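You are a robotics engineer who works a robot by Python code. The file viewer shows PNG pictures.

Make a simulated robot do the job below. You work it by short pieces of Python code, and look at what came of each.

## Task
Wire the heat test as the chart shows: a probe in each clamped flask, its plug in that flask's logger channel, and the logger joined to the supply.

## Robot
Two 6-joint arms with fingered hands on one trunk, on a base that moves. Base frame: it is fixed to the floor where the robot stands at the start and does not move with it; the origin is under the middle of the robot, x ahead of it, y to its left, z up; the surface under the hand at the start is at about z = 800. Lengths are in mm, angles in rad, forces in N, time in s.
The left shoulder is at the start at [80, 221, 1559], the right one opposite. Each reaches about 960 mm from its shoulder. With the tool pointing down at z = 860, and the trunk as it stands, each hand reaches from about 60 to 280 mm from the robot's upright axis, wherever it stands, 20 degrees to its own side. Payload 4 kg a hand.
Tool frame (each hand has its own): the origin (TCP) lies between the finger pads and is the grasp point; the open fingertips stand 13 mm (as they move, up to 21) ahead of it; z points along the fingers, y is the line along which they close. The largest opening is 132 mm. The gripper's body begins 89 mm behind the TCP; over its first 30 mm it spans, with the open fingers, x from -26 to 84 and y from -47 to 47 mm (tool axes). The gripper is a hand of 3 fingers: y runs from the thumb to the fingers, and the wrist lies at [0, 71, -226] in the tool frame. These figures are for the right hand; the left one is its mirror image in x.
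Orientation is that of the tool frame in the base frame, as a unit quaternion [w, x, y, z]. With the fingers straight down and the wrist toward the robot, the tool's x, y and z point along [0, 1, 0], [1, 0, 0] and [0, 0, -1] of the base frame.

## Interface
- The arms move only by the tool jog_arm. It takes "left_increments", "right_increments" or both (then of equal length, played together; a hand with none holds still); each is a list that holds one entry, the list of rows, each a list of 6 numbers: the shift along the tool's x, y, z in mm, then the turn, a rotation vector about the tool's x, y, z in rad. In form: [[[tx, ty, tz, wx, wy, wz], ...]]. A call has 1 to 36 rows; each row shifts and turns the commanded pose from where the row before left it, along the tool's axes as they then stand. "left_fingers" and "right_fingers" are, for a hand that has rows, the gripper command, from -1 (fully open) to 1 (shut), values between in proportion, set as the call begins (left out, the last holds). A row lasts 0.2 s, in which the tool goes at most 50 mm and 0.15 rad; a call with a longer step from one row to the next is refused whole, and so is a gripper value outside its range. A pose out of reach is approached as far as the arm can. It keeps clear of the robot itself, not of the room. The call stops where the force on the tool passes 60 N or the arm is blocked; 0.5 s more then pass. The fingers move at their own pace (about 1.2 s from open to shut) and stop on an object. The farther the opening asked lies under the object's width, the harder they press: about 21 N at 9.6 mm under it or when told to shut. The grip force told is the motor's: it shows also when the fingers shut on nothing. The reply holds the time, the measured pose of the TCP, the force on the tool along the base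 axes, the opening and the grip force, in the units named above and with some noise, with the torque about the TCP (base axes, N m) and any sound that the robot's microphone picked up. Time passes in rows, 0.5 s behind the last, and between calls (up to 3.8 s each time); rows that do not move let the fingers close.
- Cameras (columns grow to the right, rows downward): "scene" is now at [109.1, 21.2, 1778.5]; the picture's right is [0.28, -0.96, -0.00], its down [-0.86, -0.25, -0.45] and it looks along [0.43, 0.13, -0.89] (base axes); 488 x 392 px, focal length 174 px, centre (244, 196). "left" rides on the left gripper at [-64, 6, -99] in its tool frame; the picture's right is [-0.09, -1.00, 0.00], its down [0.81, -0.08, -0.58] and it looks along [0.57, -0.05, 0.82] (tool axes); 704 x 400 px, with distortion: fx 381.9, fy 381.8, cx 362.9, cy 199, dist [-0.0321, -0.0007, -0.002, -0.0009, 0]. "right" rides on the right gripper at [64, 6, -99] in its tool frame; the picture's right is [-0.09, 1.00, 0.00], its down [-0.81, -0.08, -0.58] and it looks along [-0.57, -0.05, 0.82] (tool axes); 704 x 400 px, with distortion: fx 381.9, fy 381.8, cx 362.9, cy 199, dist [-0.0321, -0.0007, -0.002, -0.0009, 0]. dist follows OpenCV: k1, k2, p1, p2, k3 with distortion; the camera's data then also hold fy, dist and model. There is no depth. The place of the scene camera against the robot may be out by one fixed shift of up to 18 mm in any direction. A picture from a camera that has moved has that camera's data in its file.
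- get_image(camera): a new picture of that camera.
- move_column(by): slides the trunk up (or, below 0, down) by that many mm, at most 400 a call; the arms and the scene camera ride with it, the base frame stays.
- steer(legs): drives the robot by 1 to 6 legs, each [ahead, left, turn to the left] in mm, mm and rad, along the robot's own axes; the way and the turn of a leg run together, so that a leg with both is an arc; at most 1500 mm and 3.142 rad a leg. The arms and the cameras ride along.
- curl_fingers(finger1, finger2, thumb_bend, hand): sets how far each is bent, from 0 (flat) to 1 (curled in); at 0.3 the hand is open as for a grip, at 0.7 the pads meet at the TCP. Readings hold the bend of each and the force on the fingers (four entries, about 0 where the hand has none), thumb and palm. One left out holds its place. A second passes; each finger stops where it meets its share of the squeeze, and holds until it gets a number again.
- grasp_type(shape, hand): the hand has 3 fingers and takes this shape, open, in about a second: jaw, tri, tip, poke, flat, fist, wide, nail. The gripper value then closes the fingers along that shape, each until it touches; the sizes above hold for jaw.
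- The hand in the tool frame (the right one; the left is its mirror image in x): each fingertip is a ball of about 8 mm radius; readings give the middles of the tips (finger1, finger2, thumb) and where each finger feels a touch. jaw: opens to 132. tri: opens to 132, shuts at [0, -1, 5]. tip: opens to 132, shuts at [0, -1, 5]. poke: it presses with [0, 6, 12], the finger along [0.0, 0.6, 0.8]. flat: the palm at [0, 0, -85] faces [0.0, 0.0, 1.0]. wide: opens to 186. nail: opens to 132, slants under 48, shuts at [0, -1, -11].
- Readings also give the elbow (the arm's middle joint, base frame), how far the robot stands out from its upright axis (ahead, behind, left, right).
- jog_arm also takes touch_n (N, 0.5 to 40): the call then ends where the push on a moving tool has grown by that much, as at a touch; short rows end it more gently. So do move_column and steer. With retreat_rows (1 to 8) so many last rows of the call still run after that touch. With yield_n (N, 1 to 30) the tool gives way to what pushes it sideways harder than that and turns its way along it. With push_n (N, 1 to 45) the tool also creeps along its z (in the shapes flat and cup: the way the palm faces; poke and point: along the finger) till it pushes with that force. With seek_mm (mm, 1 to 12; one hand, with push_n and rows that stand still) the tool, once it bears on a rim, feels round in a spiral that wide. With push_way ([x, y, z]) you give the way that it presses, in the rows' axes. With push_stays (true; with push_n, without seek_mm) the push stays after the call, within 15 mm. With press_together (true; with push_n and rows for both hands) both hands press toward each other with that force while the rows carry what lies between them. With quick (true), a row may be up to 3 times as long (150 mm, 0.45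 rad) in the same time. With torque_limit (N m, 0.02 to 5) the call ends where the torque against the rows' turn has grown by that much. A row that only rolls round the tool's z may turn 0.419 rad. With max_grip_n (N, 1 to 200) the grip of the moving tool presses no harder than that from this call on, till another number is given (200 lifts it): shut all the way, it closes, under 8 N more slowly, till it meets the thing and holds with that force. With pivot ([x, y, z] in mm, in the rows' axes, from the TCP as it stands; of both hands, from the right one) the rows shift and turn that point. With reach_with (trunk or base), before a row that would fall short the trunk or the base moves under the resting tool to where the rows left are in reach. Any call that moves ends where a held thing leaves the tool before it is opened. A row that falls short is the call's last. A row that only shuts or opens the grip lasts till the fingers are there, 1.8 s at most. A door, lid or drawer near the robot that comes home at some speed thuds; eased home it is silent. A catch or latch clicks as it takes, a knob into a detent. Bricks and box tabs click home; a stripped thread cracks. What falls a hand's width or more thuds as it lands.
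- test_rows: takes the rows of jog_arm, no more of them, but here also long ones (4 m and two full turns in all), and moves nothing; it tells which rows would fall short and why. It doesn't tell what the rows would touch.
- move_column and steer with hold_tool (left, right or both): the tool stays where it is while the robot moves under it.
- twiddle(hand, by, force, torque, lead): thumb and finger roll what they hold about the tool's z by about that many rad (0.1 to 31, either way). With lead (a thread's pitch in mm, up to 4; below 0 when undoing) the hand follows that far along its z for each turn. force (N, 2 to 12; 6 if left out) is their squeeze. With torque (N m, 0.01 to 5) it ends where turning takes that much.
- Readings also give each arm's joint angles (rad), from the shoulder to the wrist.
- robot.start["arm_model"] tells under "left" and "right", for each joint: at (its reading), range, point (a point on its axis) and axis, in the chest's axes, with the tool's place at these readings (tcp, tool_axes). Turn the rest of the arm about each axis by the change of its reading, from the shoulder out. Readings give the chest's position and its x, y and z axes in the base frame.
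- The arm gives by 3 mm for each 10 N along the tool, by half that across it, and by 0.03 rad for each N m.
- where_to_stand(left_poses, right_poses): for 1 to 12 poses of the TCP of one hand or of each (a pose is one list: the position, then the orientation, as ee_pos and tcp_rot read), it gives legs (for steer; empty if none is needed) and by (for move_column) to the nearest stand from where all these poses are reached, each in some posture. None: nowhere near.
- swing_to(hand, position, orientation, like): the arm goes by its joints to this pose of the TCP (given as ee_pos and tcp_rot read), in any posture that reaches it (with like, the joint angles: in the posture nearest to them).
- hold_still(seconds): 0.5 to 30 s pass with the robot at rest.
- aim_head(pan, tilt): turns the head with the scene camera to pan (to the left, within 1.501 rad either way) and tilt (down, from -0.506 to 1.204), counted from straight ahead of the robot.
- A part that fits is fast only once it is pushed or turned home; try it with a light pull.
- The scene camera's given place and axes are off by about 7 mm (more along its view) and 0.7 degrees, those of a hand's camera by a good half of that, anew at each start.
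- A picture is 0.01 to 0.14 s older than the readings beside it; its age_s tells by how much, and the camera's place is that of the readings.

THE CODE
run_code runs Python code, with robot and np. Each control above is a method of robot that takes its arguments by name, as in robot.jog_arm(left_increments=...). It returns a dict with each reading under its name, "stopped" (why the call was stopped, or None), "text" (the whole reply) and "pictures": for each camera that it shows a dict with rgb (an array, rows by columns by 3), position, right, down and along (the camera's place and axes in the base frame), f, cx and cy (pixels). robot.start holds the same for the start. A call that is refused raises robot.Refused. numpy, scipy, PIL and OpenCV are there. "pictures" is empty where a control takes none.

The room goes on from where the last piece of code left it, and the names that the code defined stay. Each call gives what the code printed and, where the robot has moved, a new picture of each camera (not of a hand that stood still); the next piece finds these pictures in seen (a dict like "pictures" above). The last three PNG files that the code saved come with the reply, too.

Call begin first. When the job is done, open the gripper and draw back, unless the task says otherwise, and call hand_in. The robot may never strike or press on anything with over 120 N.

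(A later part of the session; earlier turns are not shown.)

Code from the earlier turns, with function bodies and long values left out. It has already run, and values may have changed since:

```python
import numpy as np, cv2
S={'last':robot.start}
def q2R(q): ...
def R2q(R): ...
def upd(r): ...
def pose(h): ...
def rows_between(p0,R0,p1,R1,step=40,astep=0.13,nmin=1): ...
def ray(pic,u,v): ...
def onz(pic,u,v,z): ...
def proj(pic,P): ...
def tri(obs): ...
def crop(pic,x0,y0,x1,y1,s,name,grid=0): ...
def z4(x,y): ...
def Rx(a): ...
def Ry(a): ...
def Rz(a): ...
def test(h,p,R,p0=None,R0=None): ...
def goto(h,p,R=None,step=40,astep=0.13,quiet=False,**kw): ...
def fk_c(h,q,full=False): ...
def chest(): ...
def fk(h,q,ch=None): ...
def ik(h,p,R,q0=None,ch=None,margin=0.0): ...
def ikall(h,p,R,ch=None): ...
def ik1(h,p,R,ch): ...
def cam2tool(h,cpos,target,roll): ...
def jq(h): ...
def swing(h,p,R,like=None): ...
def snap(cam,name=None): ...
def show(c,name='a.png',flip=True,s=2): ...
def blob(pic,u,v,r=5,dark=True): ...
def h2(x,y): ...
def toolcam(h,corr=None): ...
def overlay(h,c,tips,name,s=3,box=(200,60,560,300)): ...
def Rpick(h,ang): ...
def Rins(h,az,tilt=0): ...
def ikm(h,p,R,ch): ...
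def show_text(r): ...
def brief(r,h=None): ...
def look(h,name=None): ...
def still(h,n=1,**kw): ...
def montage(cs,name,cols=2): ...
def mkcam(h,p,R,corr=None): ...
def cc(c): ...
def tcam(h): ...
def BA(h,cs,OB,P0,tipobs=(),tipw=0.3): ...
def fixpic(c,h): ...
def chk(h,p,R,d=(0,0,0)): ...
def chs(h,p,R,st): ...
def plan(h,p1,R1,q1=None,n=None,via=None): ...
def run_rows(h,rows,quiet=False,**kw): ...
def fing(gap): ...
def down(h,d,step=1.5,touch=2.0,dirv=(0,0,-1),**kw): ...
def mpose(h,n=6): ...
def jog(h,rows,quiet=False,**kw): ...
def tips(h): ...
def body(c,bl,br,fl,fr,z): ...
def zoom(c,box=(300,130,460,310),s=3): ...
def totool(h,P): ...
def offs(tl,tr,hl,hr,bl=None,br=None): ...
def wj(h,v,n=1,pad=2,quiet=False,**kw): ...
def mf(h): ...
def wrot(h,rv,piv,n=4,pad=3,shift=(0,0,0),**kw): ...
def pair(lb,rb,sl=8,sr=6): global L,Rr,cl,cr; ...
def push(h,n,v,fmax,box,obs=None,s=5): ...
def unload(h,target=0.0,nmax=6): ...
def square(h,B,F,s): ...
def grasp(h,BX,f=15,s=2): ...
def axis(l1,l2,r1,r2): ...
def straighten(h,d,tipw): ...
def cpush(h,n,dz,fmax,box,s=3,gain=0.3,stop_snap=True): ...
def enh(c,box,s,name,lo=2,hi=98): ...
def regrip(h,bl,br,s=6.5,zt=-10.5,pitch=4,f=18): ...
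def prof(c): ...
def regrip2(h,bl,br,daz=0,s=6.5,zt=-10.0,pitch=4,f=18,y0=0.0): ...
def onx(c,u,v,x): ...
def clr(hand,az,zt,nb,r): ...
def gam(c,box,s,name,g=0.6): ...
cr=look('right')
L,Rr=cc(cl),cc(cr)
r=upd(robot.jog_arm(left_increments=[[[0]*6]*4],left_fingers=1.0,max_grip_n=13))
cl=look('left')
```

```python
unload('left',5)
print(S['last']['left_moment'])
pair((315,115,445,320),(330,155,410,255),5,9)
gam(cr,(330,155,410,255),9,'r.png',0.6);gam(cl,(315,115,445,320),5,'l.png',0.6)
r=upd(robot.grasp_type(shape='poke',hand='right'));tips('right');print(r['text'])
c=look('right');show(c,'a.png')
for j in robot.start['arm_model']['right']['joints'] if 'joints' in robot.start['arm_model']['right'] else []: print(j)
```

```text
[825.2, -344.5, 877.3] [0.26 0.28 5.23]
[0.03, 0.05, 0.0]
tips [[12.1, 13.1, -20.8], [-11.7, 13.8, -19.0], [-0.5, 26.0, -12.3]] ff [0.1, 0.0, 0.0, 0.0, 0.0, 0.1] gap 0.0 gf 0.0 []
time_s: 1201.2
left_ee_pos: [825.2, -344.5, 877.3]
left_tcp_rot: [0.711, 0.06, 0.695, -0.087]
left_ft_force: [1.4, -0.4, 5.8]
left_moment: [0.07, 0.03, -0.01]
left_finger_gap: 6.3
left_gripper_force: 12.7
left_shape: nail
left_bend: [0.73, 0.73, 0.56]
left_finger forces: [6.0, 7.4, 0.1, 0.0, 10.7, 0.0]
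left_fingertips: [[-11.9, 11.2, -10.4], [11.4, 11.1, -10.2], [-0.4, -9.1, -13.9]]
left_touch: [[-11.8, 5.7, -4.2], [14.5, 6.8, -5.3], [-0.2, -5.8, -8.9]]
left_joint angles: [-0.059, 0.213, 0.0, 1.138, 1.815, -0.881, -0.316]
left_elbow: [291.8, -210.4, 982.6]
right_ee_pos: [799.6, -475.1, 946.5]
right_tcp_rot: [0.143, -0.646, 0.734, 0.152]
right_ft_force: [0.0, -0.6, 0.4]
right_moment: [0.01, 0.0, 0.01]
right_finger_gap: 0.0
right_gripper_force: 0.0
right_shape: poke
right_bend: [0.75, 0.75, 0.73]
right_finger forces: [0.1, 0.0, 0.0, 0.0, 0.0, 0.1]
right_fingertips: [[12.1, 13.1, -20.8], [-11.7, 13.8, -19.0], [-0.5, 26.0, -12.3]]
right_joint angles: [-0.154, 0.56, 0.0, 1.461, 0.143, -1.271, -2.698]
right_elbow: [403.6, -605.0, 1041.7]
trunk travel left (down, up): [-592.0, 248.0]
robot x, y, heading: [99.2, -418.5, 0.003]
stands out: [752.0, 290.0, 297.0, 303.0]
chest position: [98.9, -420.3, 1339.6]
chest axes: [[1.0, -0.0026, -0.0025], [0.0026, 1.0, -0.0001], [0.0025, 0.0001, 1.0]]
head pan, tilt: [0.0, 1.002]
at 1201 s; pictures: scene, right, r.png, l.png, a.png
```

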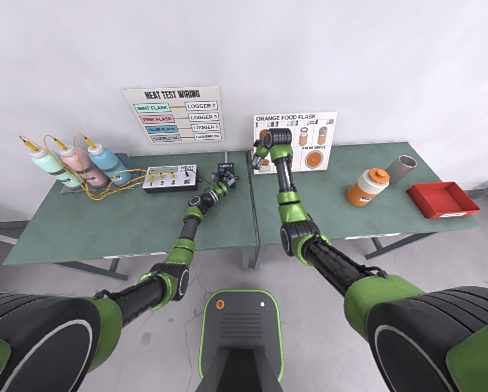

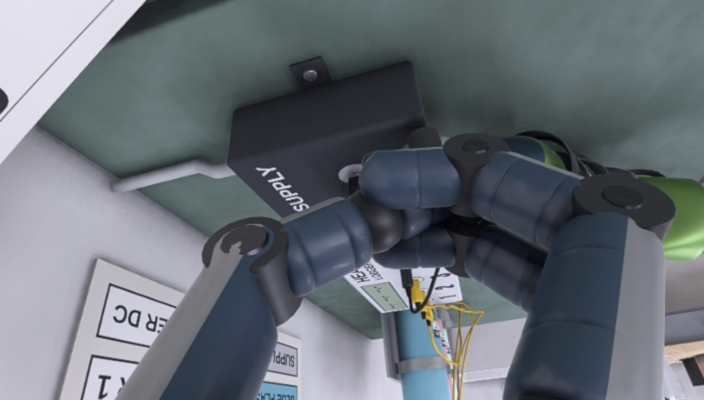

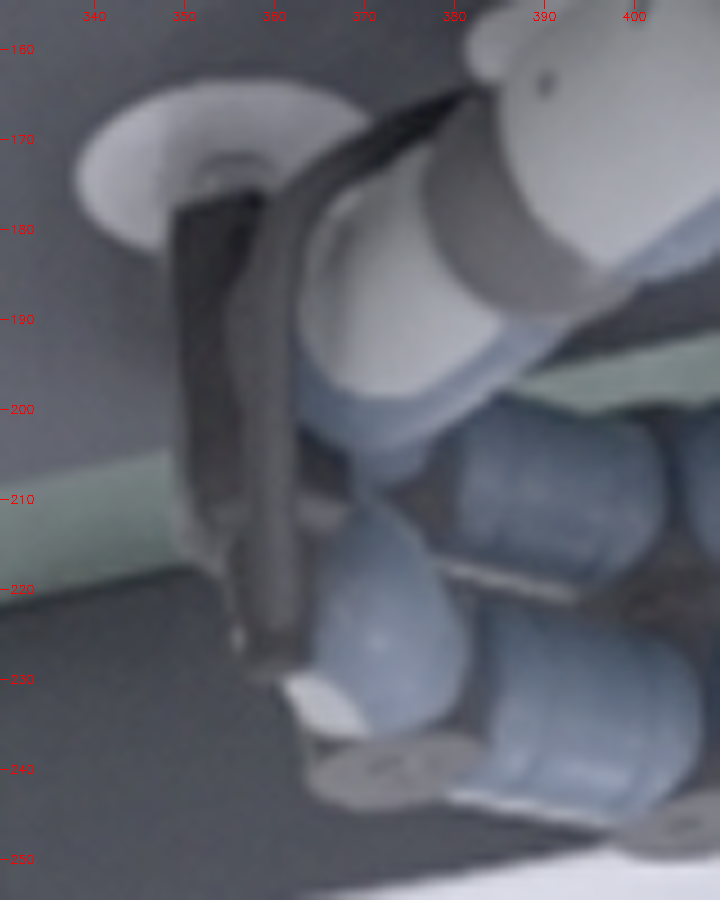

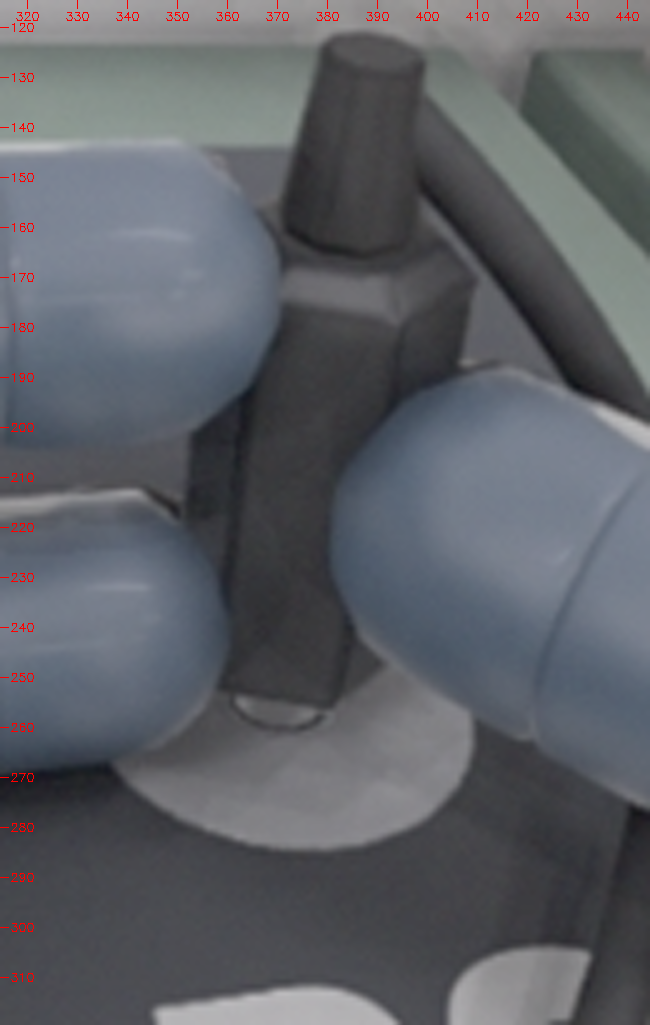

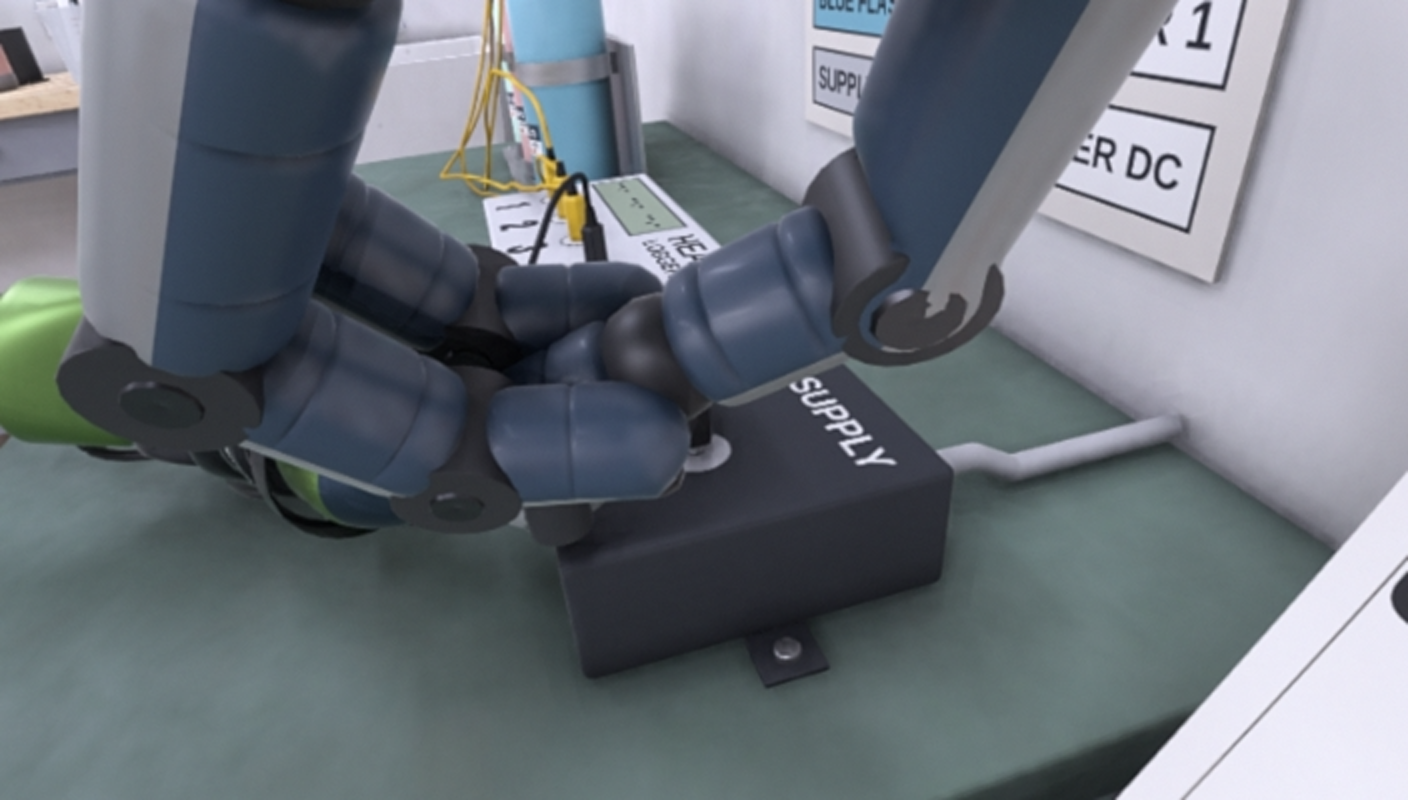

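```python
r=upd(robot.hold_still(seconds=1.0));tips('right');print(r['right_bend'],mf('left'))
am=robot.start['arm_model']['right'];print(type(am), am.keys() if hasattr(am,'keys') else '')
print(str(am)[:1500])
c=look('right');show(c,'a.png')
```

```text
tips [[12.1, 13.9, -22.3], [-11.4, 14.1, -22.2], [-0.1, 27.1, -14.2]] ff [0.0, 0.0, 0.0, 0.1, 0.0, 0.0] gap 0.0 gf 0.1 []
[0.75, 0.75, 0.76] [ 0.79 -0.04  4.79]
<class 'dict'> dict_keys(['at', 'range', 'point', 'axis', 'slides', 'tcp', 'tool_axes'])
{'at': [-0.04747, 0.94719, 0.0, 0.37909, 0.03368, -2.02144, 0.05096], 'range': [[-1.8675, 1.8675], [-1.15192, 2.16421], [0.0, 0.0], [0.03491, 2.56563], [-2.86234, 2.86234], [-2.00713, 2.00713], [-3.00197, 3.00197]], 'point': [[73.5, -221.0, 104.0], [73.9, -221.0, 0.4], [165.4, -216.7, -64.9], [400.9, -205.5, -186.5], [498.0, -200.9, -249.4], [723.6, -190.2, -304.9], [678.9, -190.2, -358.8]], 'axis': [[0.0039, 0.0001, -1.0], [0.0474, -0.9989, 0.0001], [0.0, 0.0, 0.0], [0.0474, -0.9989, 0.0001], [0.9701, 0.046, -0.2384], [0.0394, -0.9987, -0.0326], [-0.6382, 0.0, -0.7699]], 'slides': [False, False, False, False, False, False, False], 'tcp': [654.3, -190.2, -530.9], 'tool_axes': [[-0.0001, 1.0, 0.0], [1.0, 0.0001, 0.006], [0.006, 0.0, -1.0]]}
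at 1202 s; pictures: scene, a.png
```

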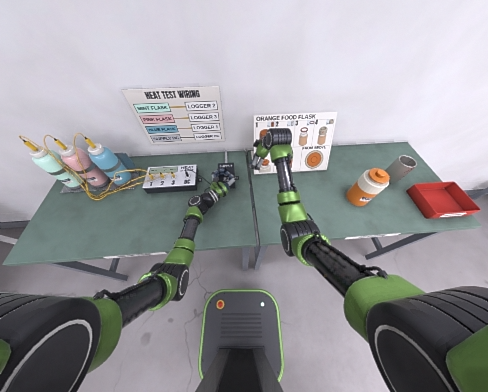

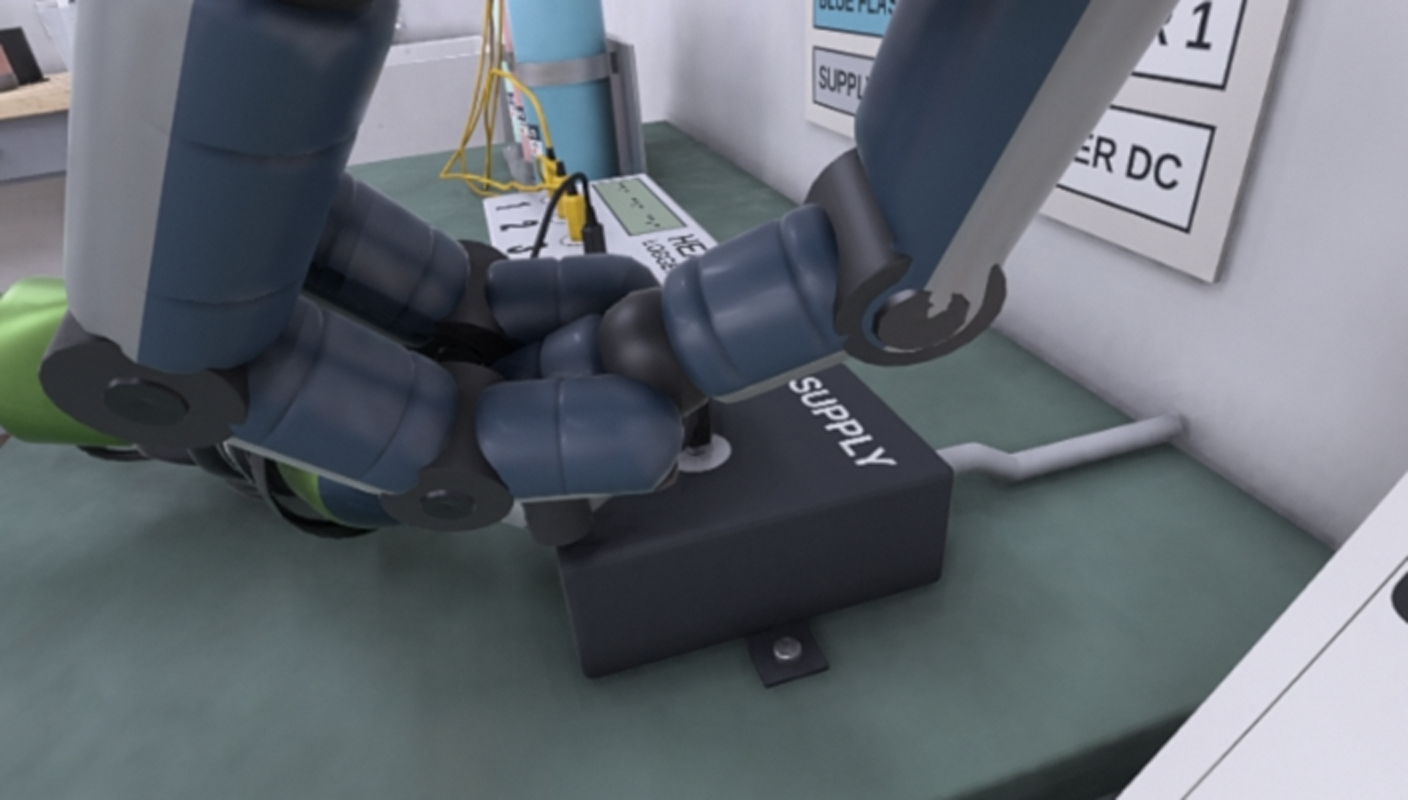

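```python
r=upd(robot.grasp_type(shape='jaw',hand='right'));r=upd(robot.hold_still(seconds=0.8));tips('right');print(r['right_bend'])
r=upd(robot.grasp_type(shape='poke',hand='right'));r=upd(robot.hold_still(seconds=0.8));tips('right');print(r['right_bend'],mf('left'))
c=look('right');show(c,'a.png')
```

```text
tips [[11.9, 73.0, 5.2], [-11.4, 73.9, 5.0], [0.2, -75.1, 4.0]] ff [0.0, 0.0, 0.0, 0.0, 0.1, 0.0] gap 130.9 gf 0.1 []
[0.3, 0.3, 0.31]
tips [[12.5, 14.0, -21.2], [-11.8, 13.9, -20.7], [-0.5, 26.1, -13.8]] ff [0.0, 0.0, 0.0, 0.0, 0.0, 0.0] gap 0.0 gf 0.1 []
[0.75, 0.74, 0.75] [1.09 0.05 5.23]
at 1206 s; pictures: scene, a.png
```

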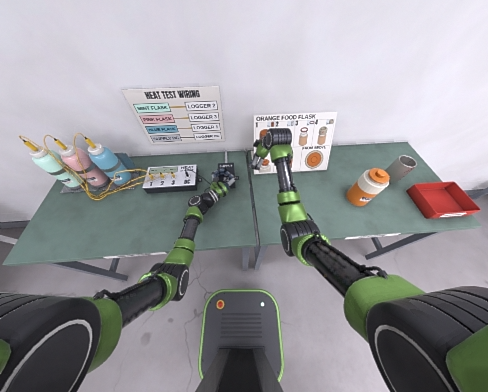

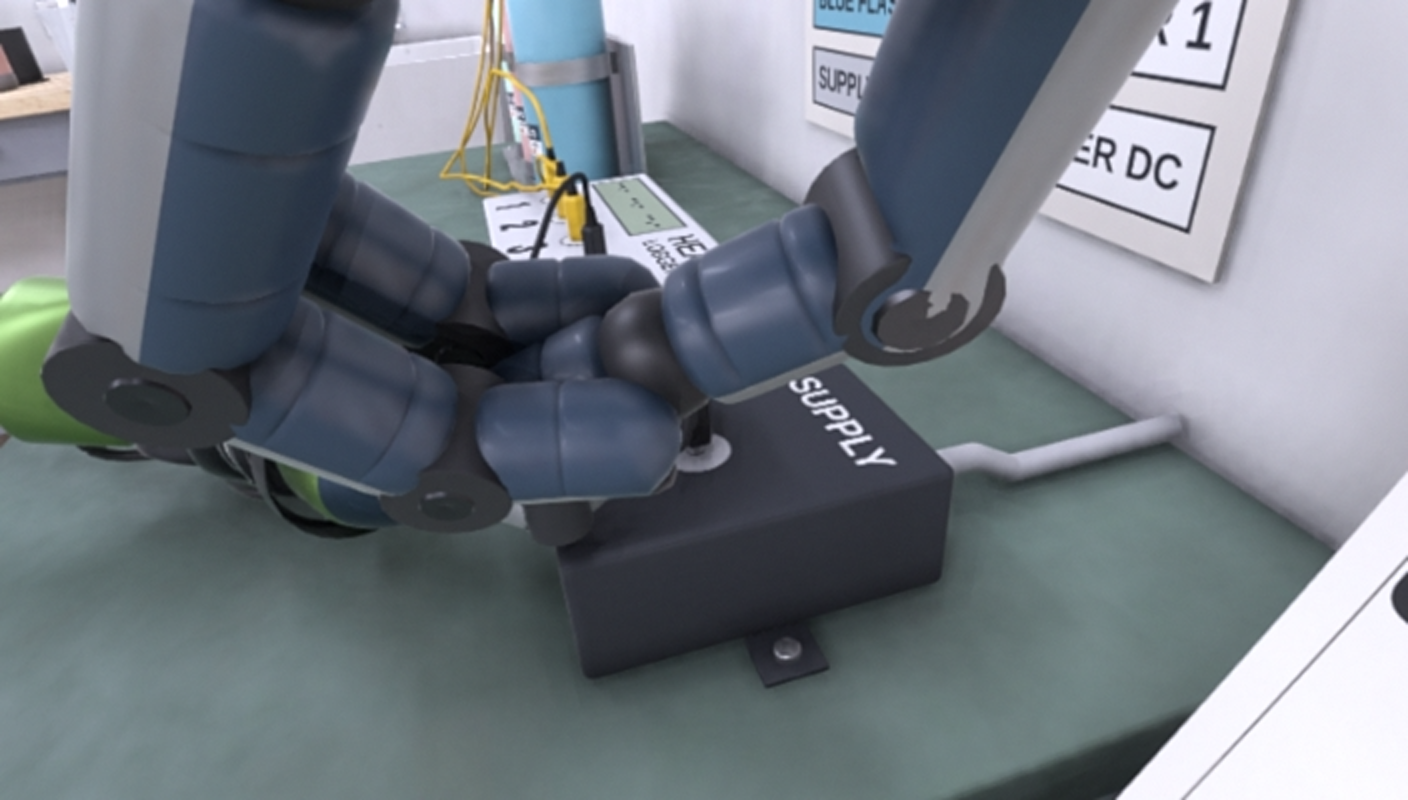

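```python
bt,e=tri([(L,389.5,124.8),(Rr,359.3,228.3)]);print('boot',bt,e)
r=upd(robot.grasp_type(shape='jaw',hand='right'));r=upd(robot.hold_still(seconds=0.6))
r=upd(robot.jog_arm(right_increments=[[[0]*6]*8],right_fingers=1.0));tips('right');print(mf('left'),S['last']['left_gripper_force'])
f1=np.array(S['last']['right_fingertips'][0]);p,R=pose('right')
tgt=bt+[0,0,8+28]-R@f1;print(tgt,ik('right',tgt,R,jq('right')),ik('right',tgt-[0,0,36],R,jq('right')))
```

```text
boot [ 822.7 -344.8  899.2] [1.3, 1.3]
tips [[11.7, 1.6, 4.2], [-11.5, 1.9, 3.5], [0.1, -1.4, 0.8]] ff [0.0, 0.0, 0.1, 0.0, 0.0, 0.1] gap 0.0 gf 20.8 []
[0.85 0.15 5.03] 13.0
[ 825.683 -336.113  943.728] (array([-0.368,  0.746,  0.   ,  1.115, -0.012, -1.101, -2.495]), 0.002180381586857805) (array([-0.368,  0.729,  0.   ,  1.04 , -0.012, -1.009, -2.493]), 0.0021803815868657963)
at 1215 s; pictures: scene
```

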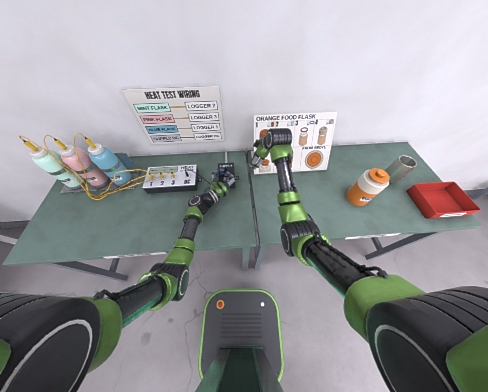

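```python
goto('right',tgt+[0,-50,6],step=15);print(mf('left'),pose('left')[0])
goto('right',tgt,step=5,touch_n=3);still('right',3);print(mf('left'),pose('left')[0],chest()[0])
cl=look('left');cr=look('right');L,Rr=cc(cl),cc(cr)
show(cl,'l.png',flip=False);show(cr,'r.png')
```

```text
right pos [827.1, -385.8, 951.2] q [0.143, -0.646, 0.734, 0.153] F [-0.2, 0.7, 0.6] M [0.03, 0.01, 0.01] gap 0.0 gf 20.5
[0.85 0.15 5.03] [ 825.1 -344.5  877.3]
right pos [827.1, -335.6, 943.5] q [0.143, -0.646, 0.734, 0.153] F [1.0, 0.1, -0.4] M [-0.03, 0.0, -0.01] gap 0.0 gf 21.1
[ 0.77 -0.32  4.72] [ 825.1 -344.4  877.3] [  98.1 -419.8 1339.1]
at 1220 s; pictures: scene, right, l.png, r.png
```

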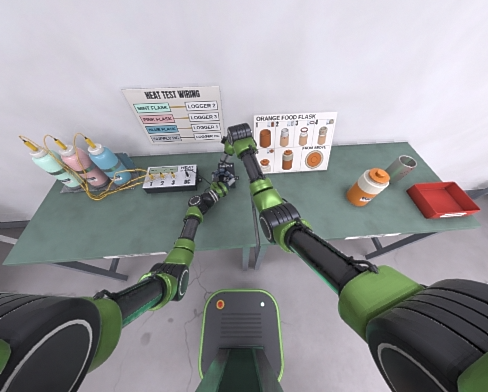

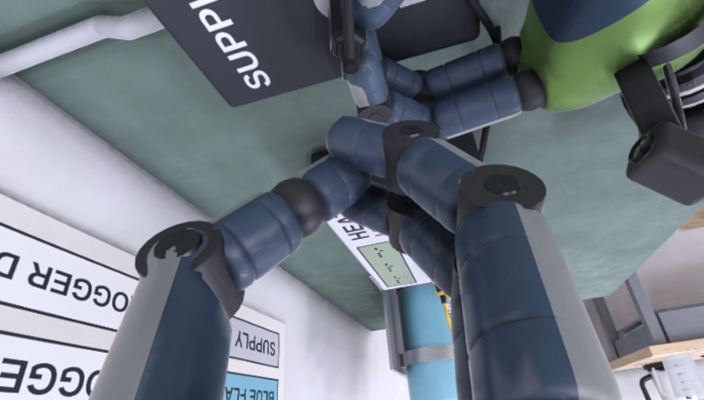

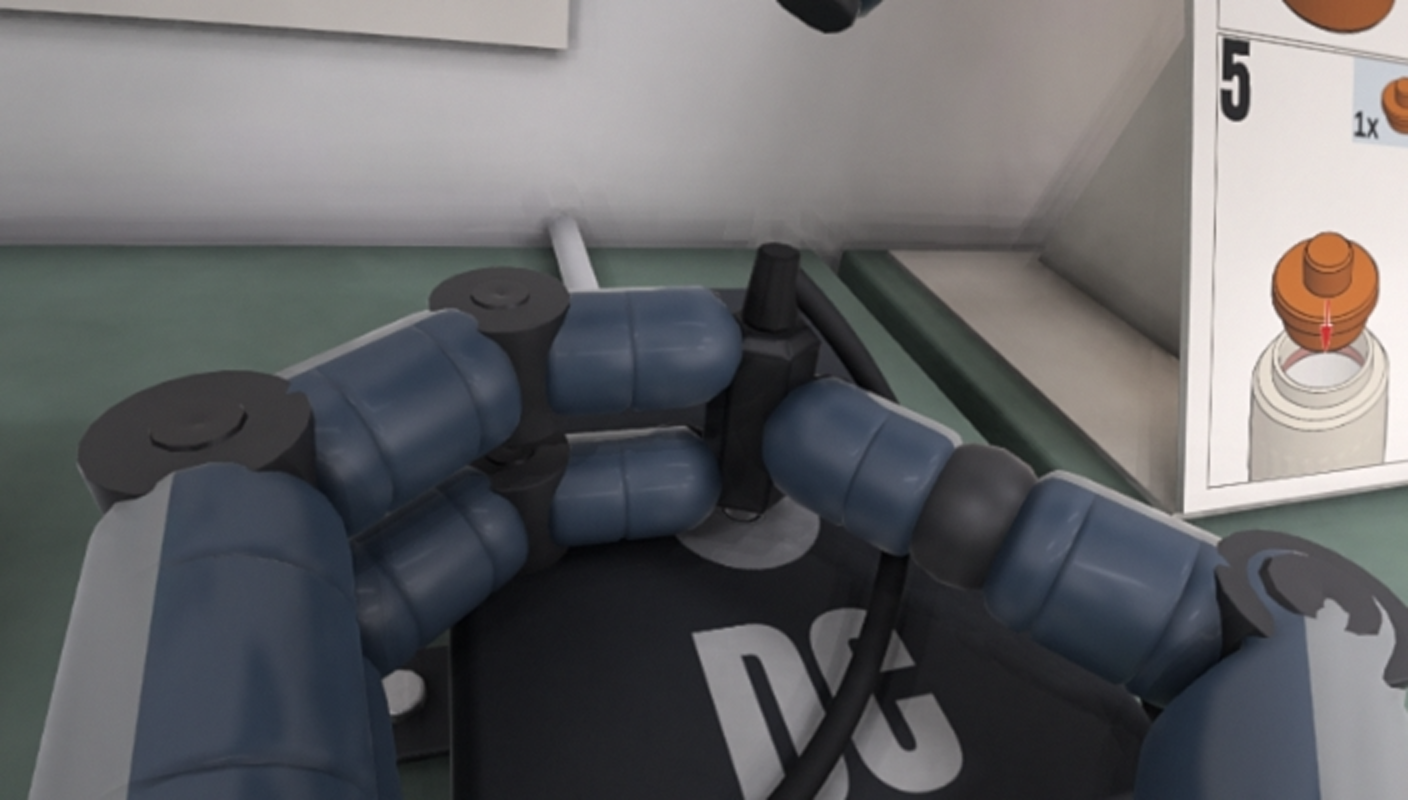

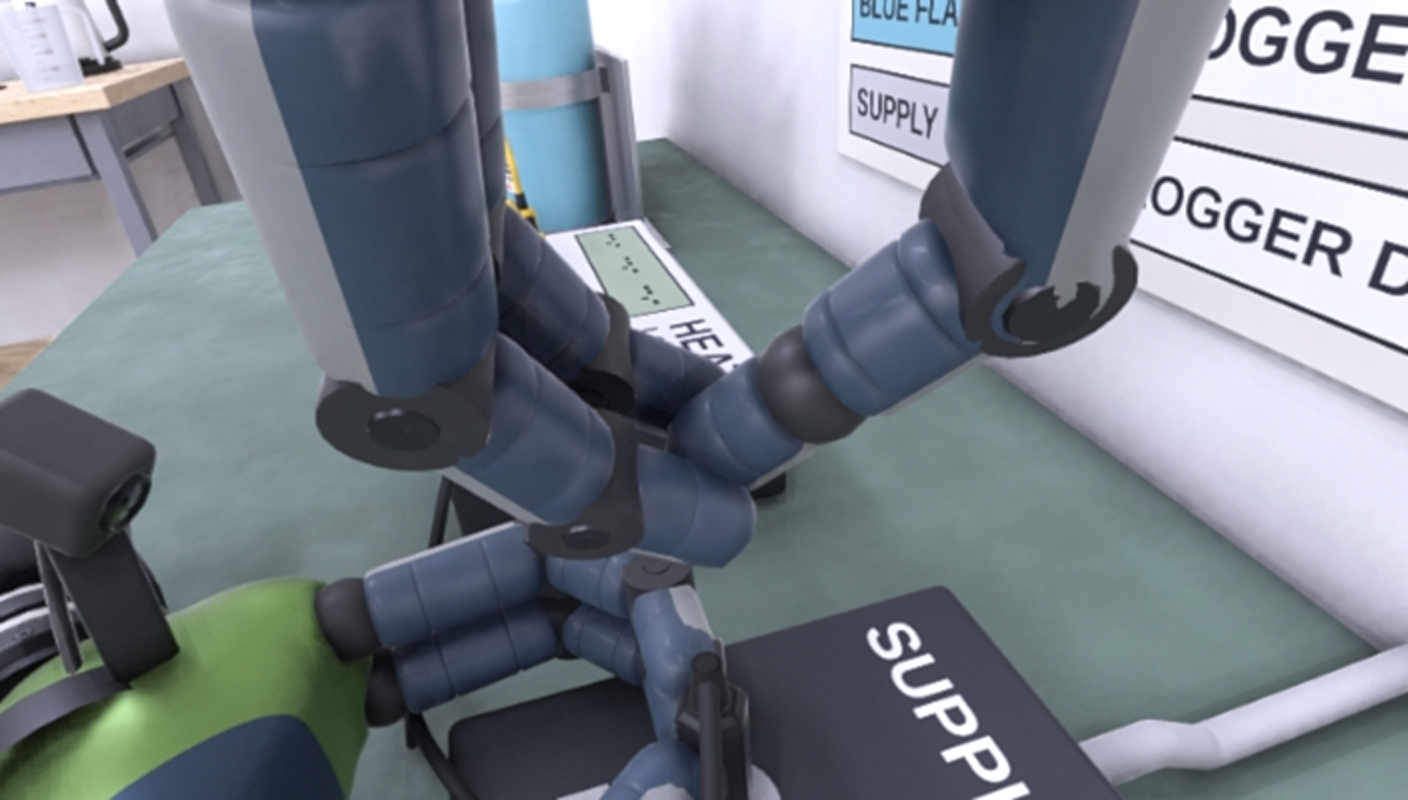

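```python
down('right',22,step=2,touch=2.5);still('right',3)
cl=look('left');cr=look('right');L,Rr=cc(cl),cc(cr)
p,R=pose('right');f1=np.array(S['last']['right_fingertips'][0]);F=p+R@f1;print(F,proj(L,F),proj(Rr,F))
gam(cl,(320,20,480,180),6,'l.png',0.6);gam(cr,(290,40,430,190),6,'r.png',0.6)
```

```text
right pos [826.0, -334.4, 921.6] q [0.143, -0.646, 0.734, 0.153] F [-0.3, 0.7, 0.5] M [0.0, -0.01, 0.0] gap 0.0 gf 21.0
[ 822.908 -342.575  913.463] [388.971  64.068] [352.633 136.86 ]
at 1224 s; pictures: scene, right, l.png, r.png
```

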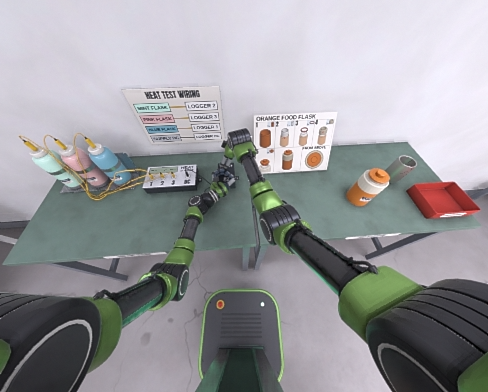

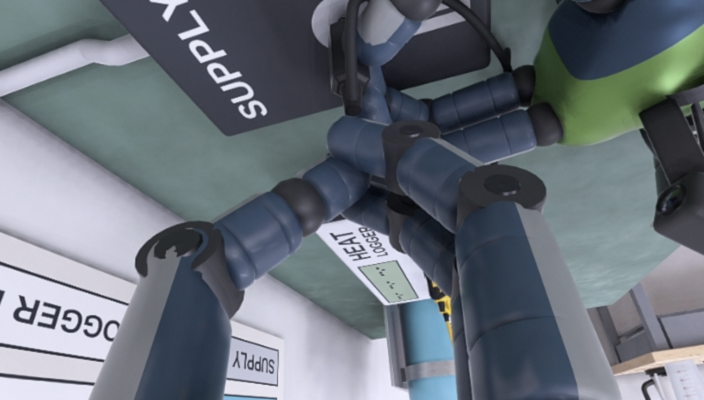

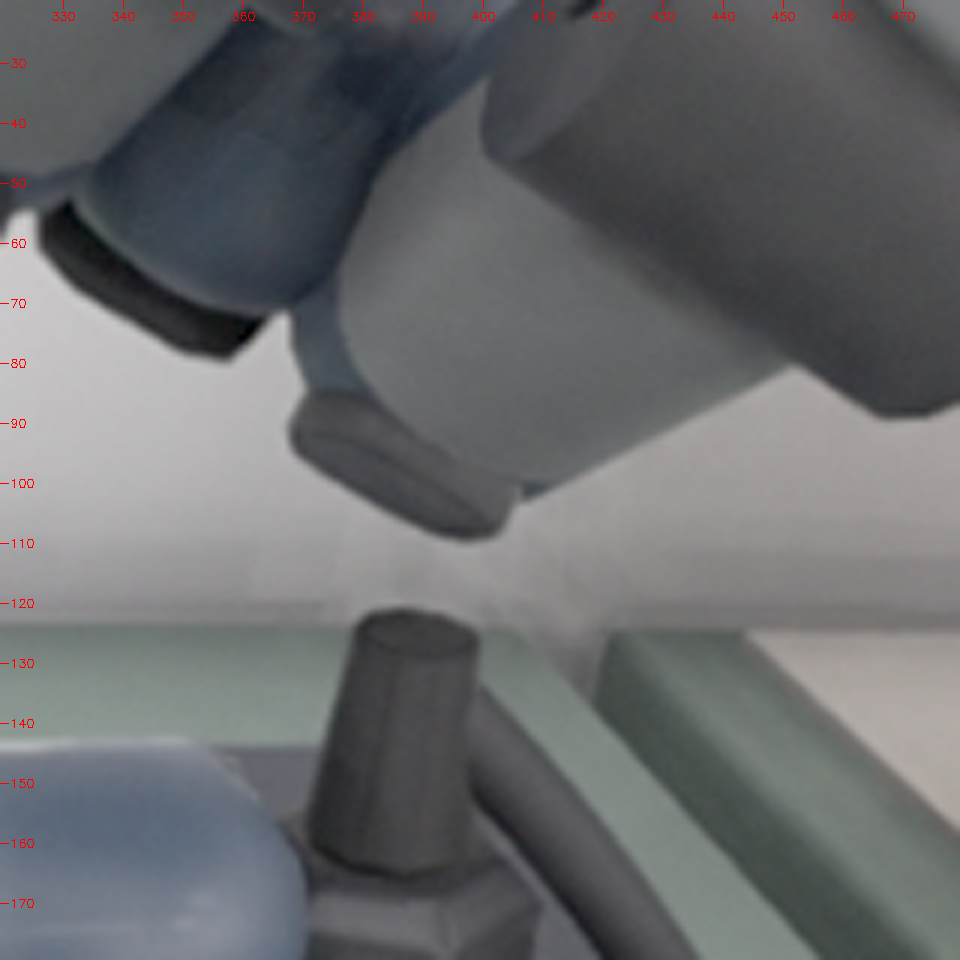

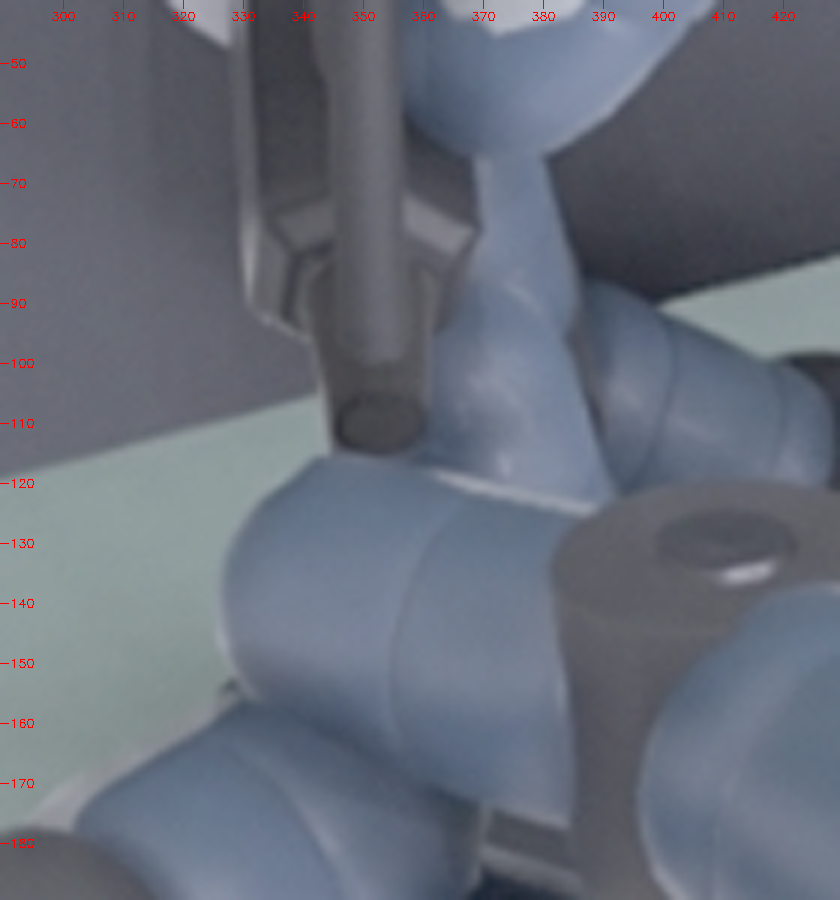

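```python
wj('right',[-1.6,1.9,0],2,pad=2)
down('right',8,step=0.6,touch=2.0);still('right',3);print(mf('right'),mf('left'));tips('right')
cl=look('left');cr=look('right');L,Rr=cc(cl),cc(cr)
gam(cl,(320,50,460,290),4,'l.png',0.6);gam(cr,(290,20,430,190),5,'r.png',0.6)
```

```text
right pos [823.4, -333.4, 921.5] q [0.143, -0.646, 0.734, 0.153] F [0.3, -0.5, -0.2] M [-0.01, 0.01, -0.01] gap 0.0 gf 21.0
right pos [824.5, -334.0, 917.0] q [0.143, -0.646, 0.734, 0.153] F [0.0, 0.2, 0.6] M [0.02, -0.02, 0.03] gap 0.0 gf 20.2
STOPPED stopped in row 11 (right hand): the force on the tool changed by as much as was asked; the commanded pose now lies on the row's line, as far along as the tool got
stopped in row 11 (right hand): the force on the tool changed by as much as was asked; the commanded pose now lies on the row's line, as far along as the tool got
[0.34 0.08 0.9 ] [ 0.6  -1.31  1.07]
tips [[12.0, 2.2, 3.3], [-11.5, 1.9, 3.5], [0.1, -1.4, 0.8]] ff [0.0, 0.0, 0.0, 0.0, 0.1, 0.0] gap 0.0 gf 21.2 []
at 1228 s; pictures: scene, right, l.png, r.png
```

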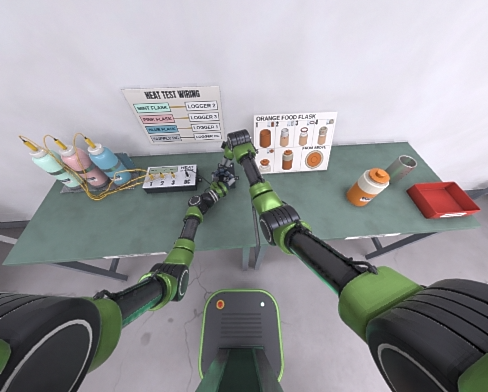

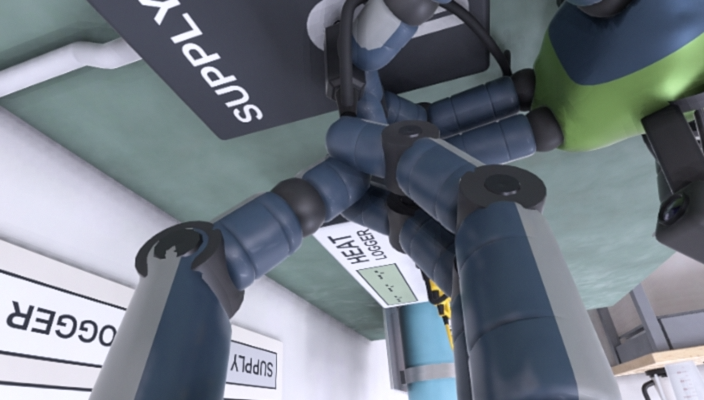

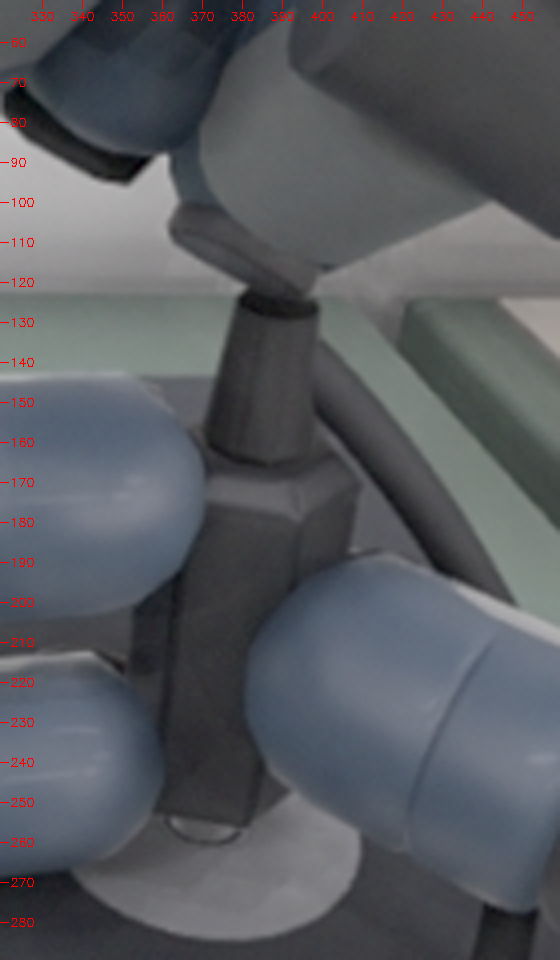

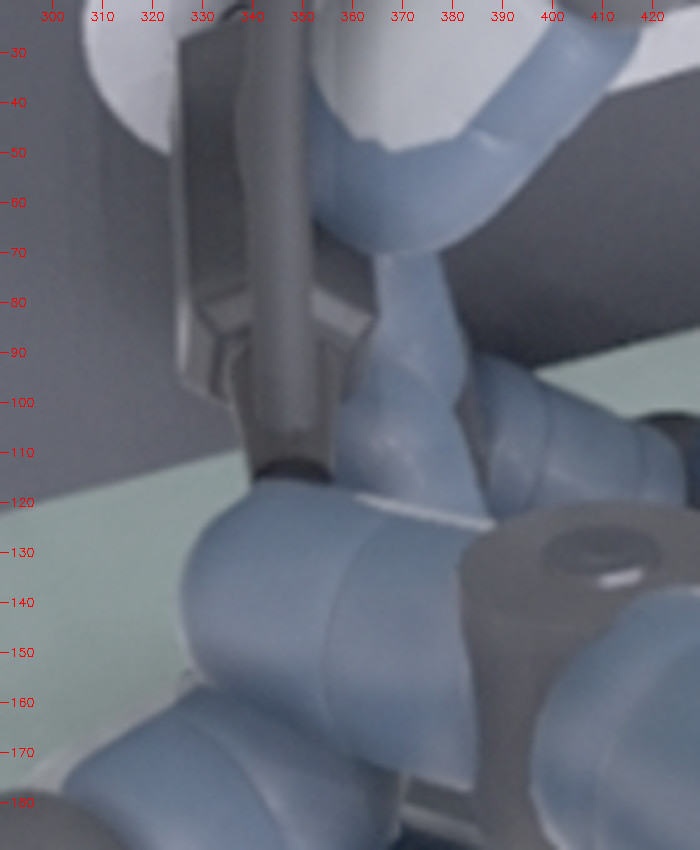

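```python
wj('right',[0,0.5,-0.8],2,pad=2,quiet=True)
r=upd(robot.jog_arm(left_increments=[[[0]*6]*4],left_fingers=1.0,max_grip_n=4));tips('left');print(mf('left'),mf('right'))
def rpress(n,dz,fmax):
    ims=[]
    for i in range(n):
        r=wj('right',[0,0,-dz],2,pad=3,quiet=True);print(r['right_ee_pos'],mf('right'),mf('left'),r['right_fingertips'][0],r['left_finger forces'],r['stopped']);show_text(r)
        ims.append(zoom(look('left'),(335,80,435,290),3))
        if np.linalg.norm(mf('right'))>fmax or r['stopped'] or 'snap' in r['text']: break
    montage(ims,'a.png',min(5,len(ims)))
rpress(4,1.2,14)
```

```text
tips [[-11.9, 11.2, -10.4], [11.5, 11.5, -9.9], [0.5, -11.0, -13.0]] ff [3.0, 4.2, 0.0, 0.0, 6.4, 0.1] gap 6.1 gf 4.4 ['left_touch: [[-12.2, 6.2, -4.8], [12.0, 5.3, -4.7], [0.3, -5.4, -9.6]]']
[-0.16 -0.58  1.21] [ 0.43 -0.38  1.89]
[823.1, -333.3, 916.8] [-0.6  -0.89  3.72] [-0.46 -0.31  1.26] [12.0, 2.2, 3.3] [3.1, 3.9, 0.0, 0.1, 6.0, 0.0] None
[823.4, -333.0, 916.5] [-0.93 -0.95  5.67] [ 0.29 -0.08  0.68] [12.0, 2.2, 3.3] [3.2, 3.9, 0.0, 0.1, 5.5, 0.0] None
[823.9, -332.8, 917.1] [-0.25 -0.59  6.68] [0.15 0.31 0.33] [12.6, 1.0, 3.7] [2.7, 3.9, 0.0, 0.1, 5.4, 0.0] None
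[824.4, -332.7, 917.0] [-0.98 -0.86  7.26] [ 0.52 -0.09  0.23] [12.6, 1.0, 3.7] [3.2, 3.8, 0.1, 0.1, 5.0, 0.1] None
at 1234 s; pictures: scene, a.png
```

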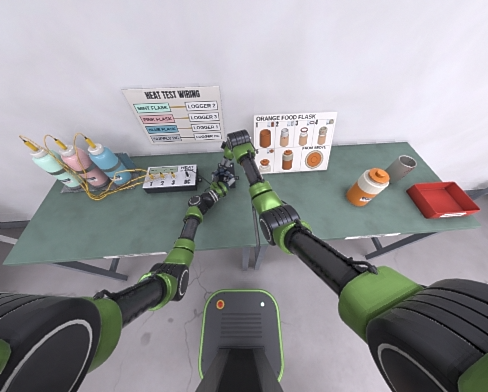

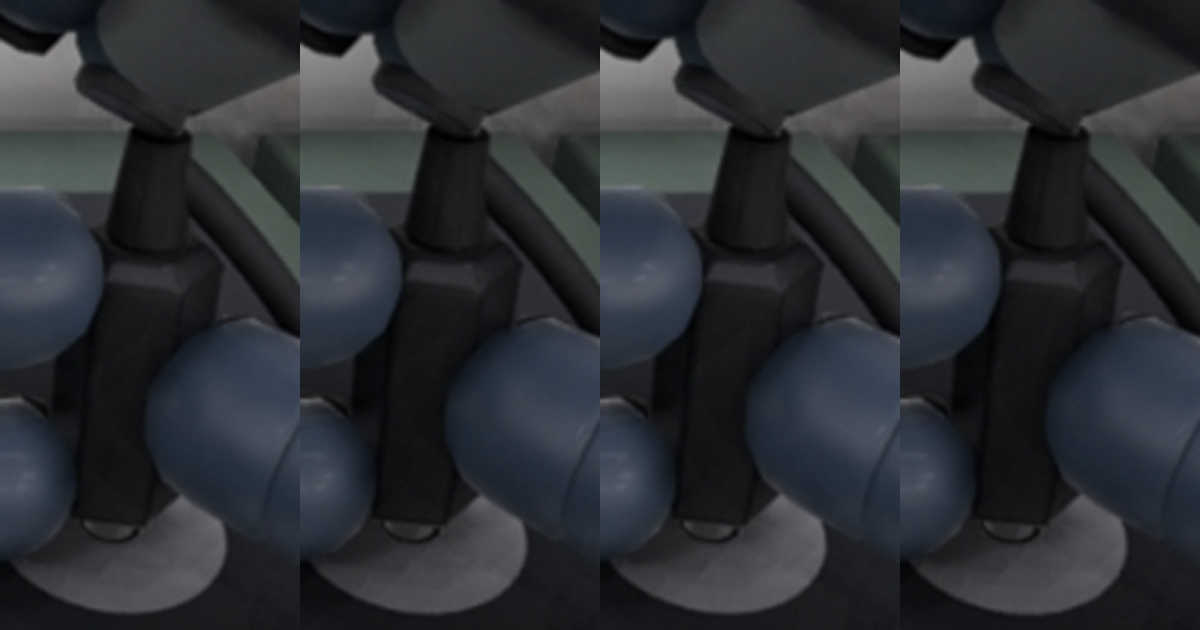

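```python
wj('right',[0,0.6,0],1,pad=1,quiet=True)
rpress(5,1.4,15)
```

```text
[823.6, -331.6, 916.1] [ 0.34 -0.64  8.22] [0.48 0.88 0.33] [11.3, 1.4, 2.3] [2.5, 4.0, 0.1, 0.1, 4.5, 0.1] None
[824.1, -331.7, 915.7] [-0.83 -0.53 10.55] [0.83 0.08 0.01] [11.3, 1.4, 2.3] [3.1, 4.0, 0.0, 0.0, 4.2, 0.0] None
[824.2, -331.6, 915.4] [-0.34 -0.04 12.08] [ 1.42  0.39 -0.86] [11.3, 1.4, 2.3] [2.6, 4.0, 0.2, 0.1, 3.9, 0.1] None
[824.4, -331.3, 914.9] [-0.71 -0.82 13.21] [ 1.72  0.85 -1.53] [11.3, 1.4, 2.3] [3.2, 4.2, 0.0, 0.0, 3.7, 0.0] None
[824.6, -332.4, 914.0] [-1.32 -0.33 15.1 ] [ 2.15  0.41 -1.49] [12.8, 0.3, 2.4] [2.9, 3.9, 0.1, 0.0, 3.6, 0.1] None
at 1240 s; pictures: scene, a.png
```

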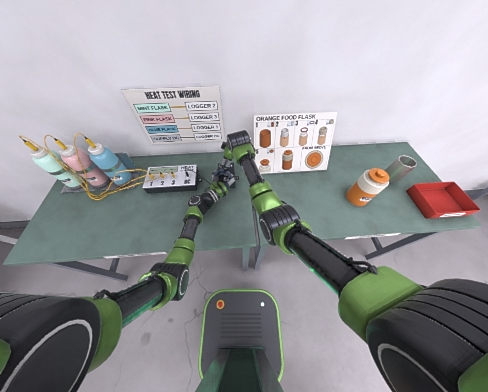

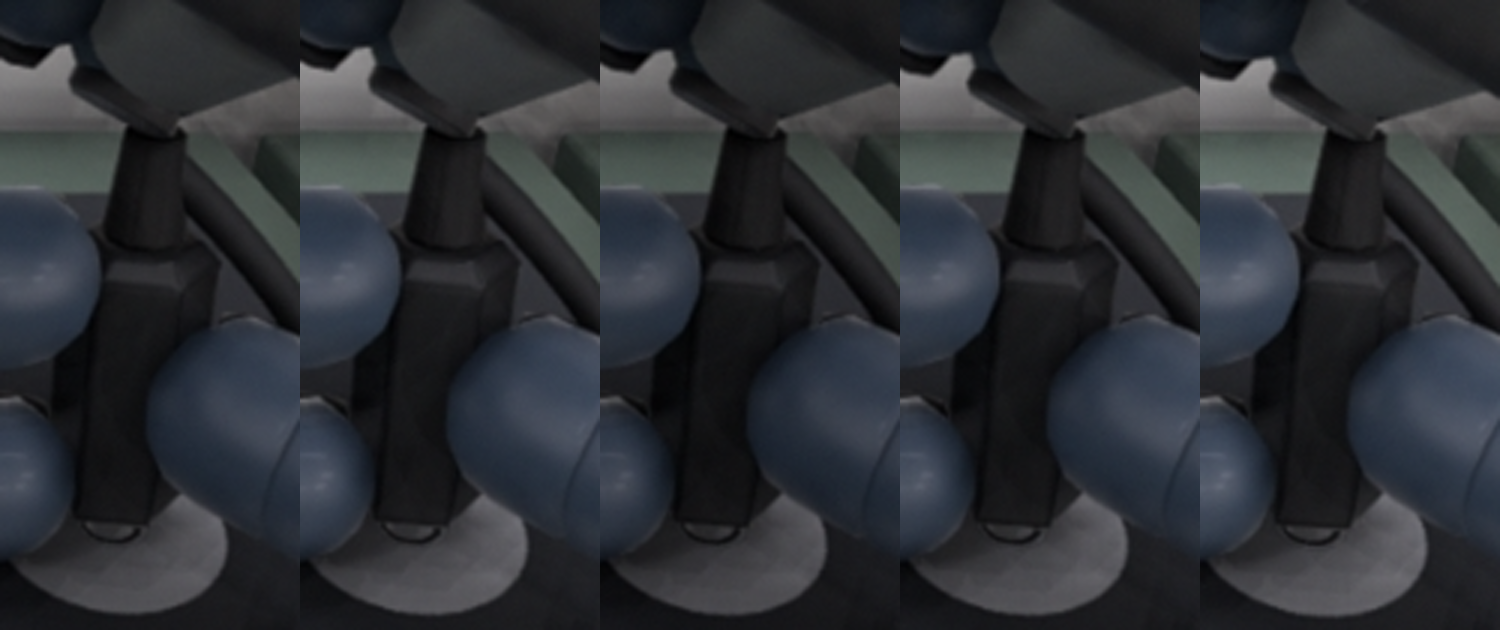

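```python
wj('right',[-0.8,0.0,0],1,pad=1,quiet=True)
rpress(5,1.4,21)
```

```text
[825.0, -332.4, 911.5] [ 1.07 -0.67 13.  ] [ 0.    1.09 -1.64] [12.3, -0.3, 1.3] [2.8, 3.8, 0.0, 0.0, 3.8, 0.1] None
[824.4, -332.2, 910.7] [ 0.94 -0.62 13.34] [ 0.41  0.96 -1.67] [12.3, -0.3, 1.3] [2.7, 3.5, 0.0, 0.1, 3.5, 0.0] None
heard: snap
at 1243 s; pictures: scene, right, a.png
```

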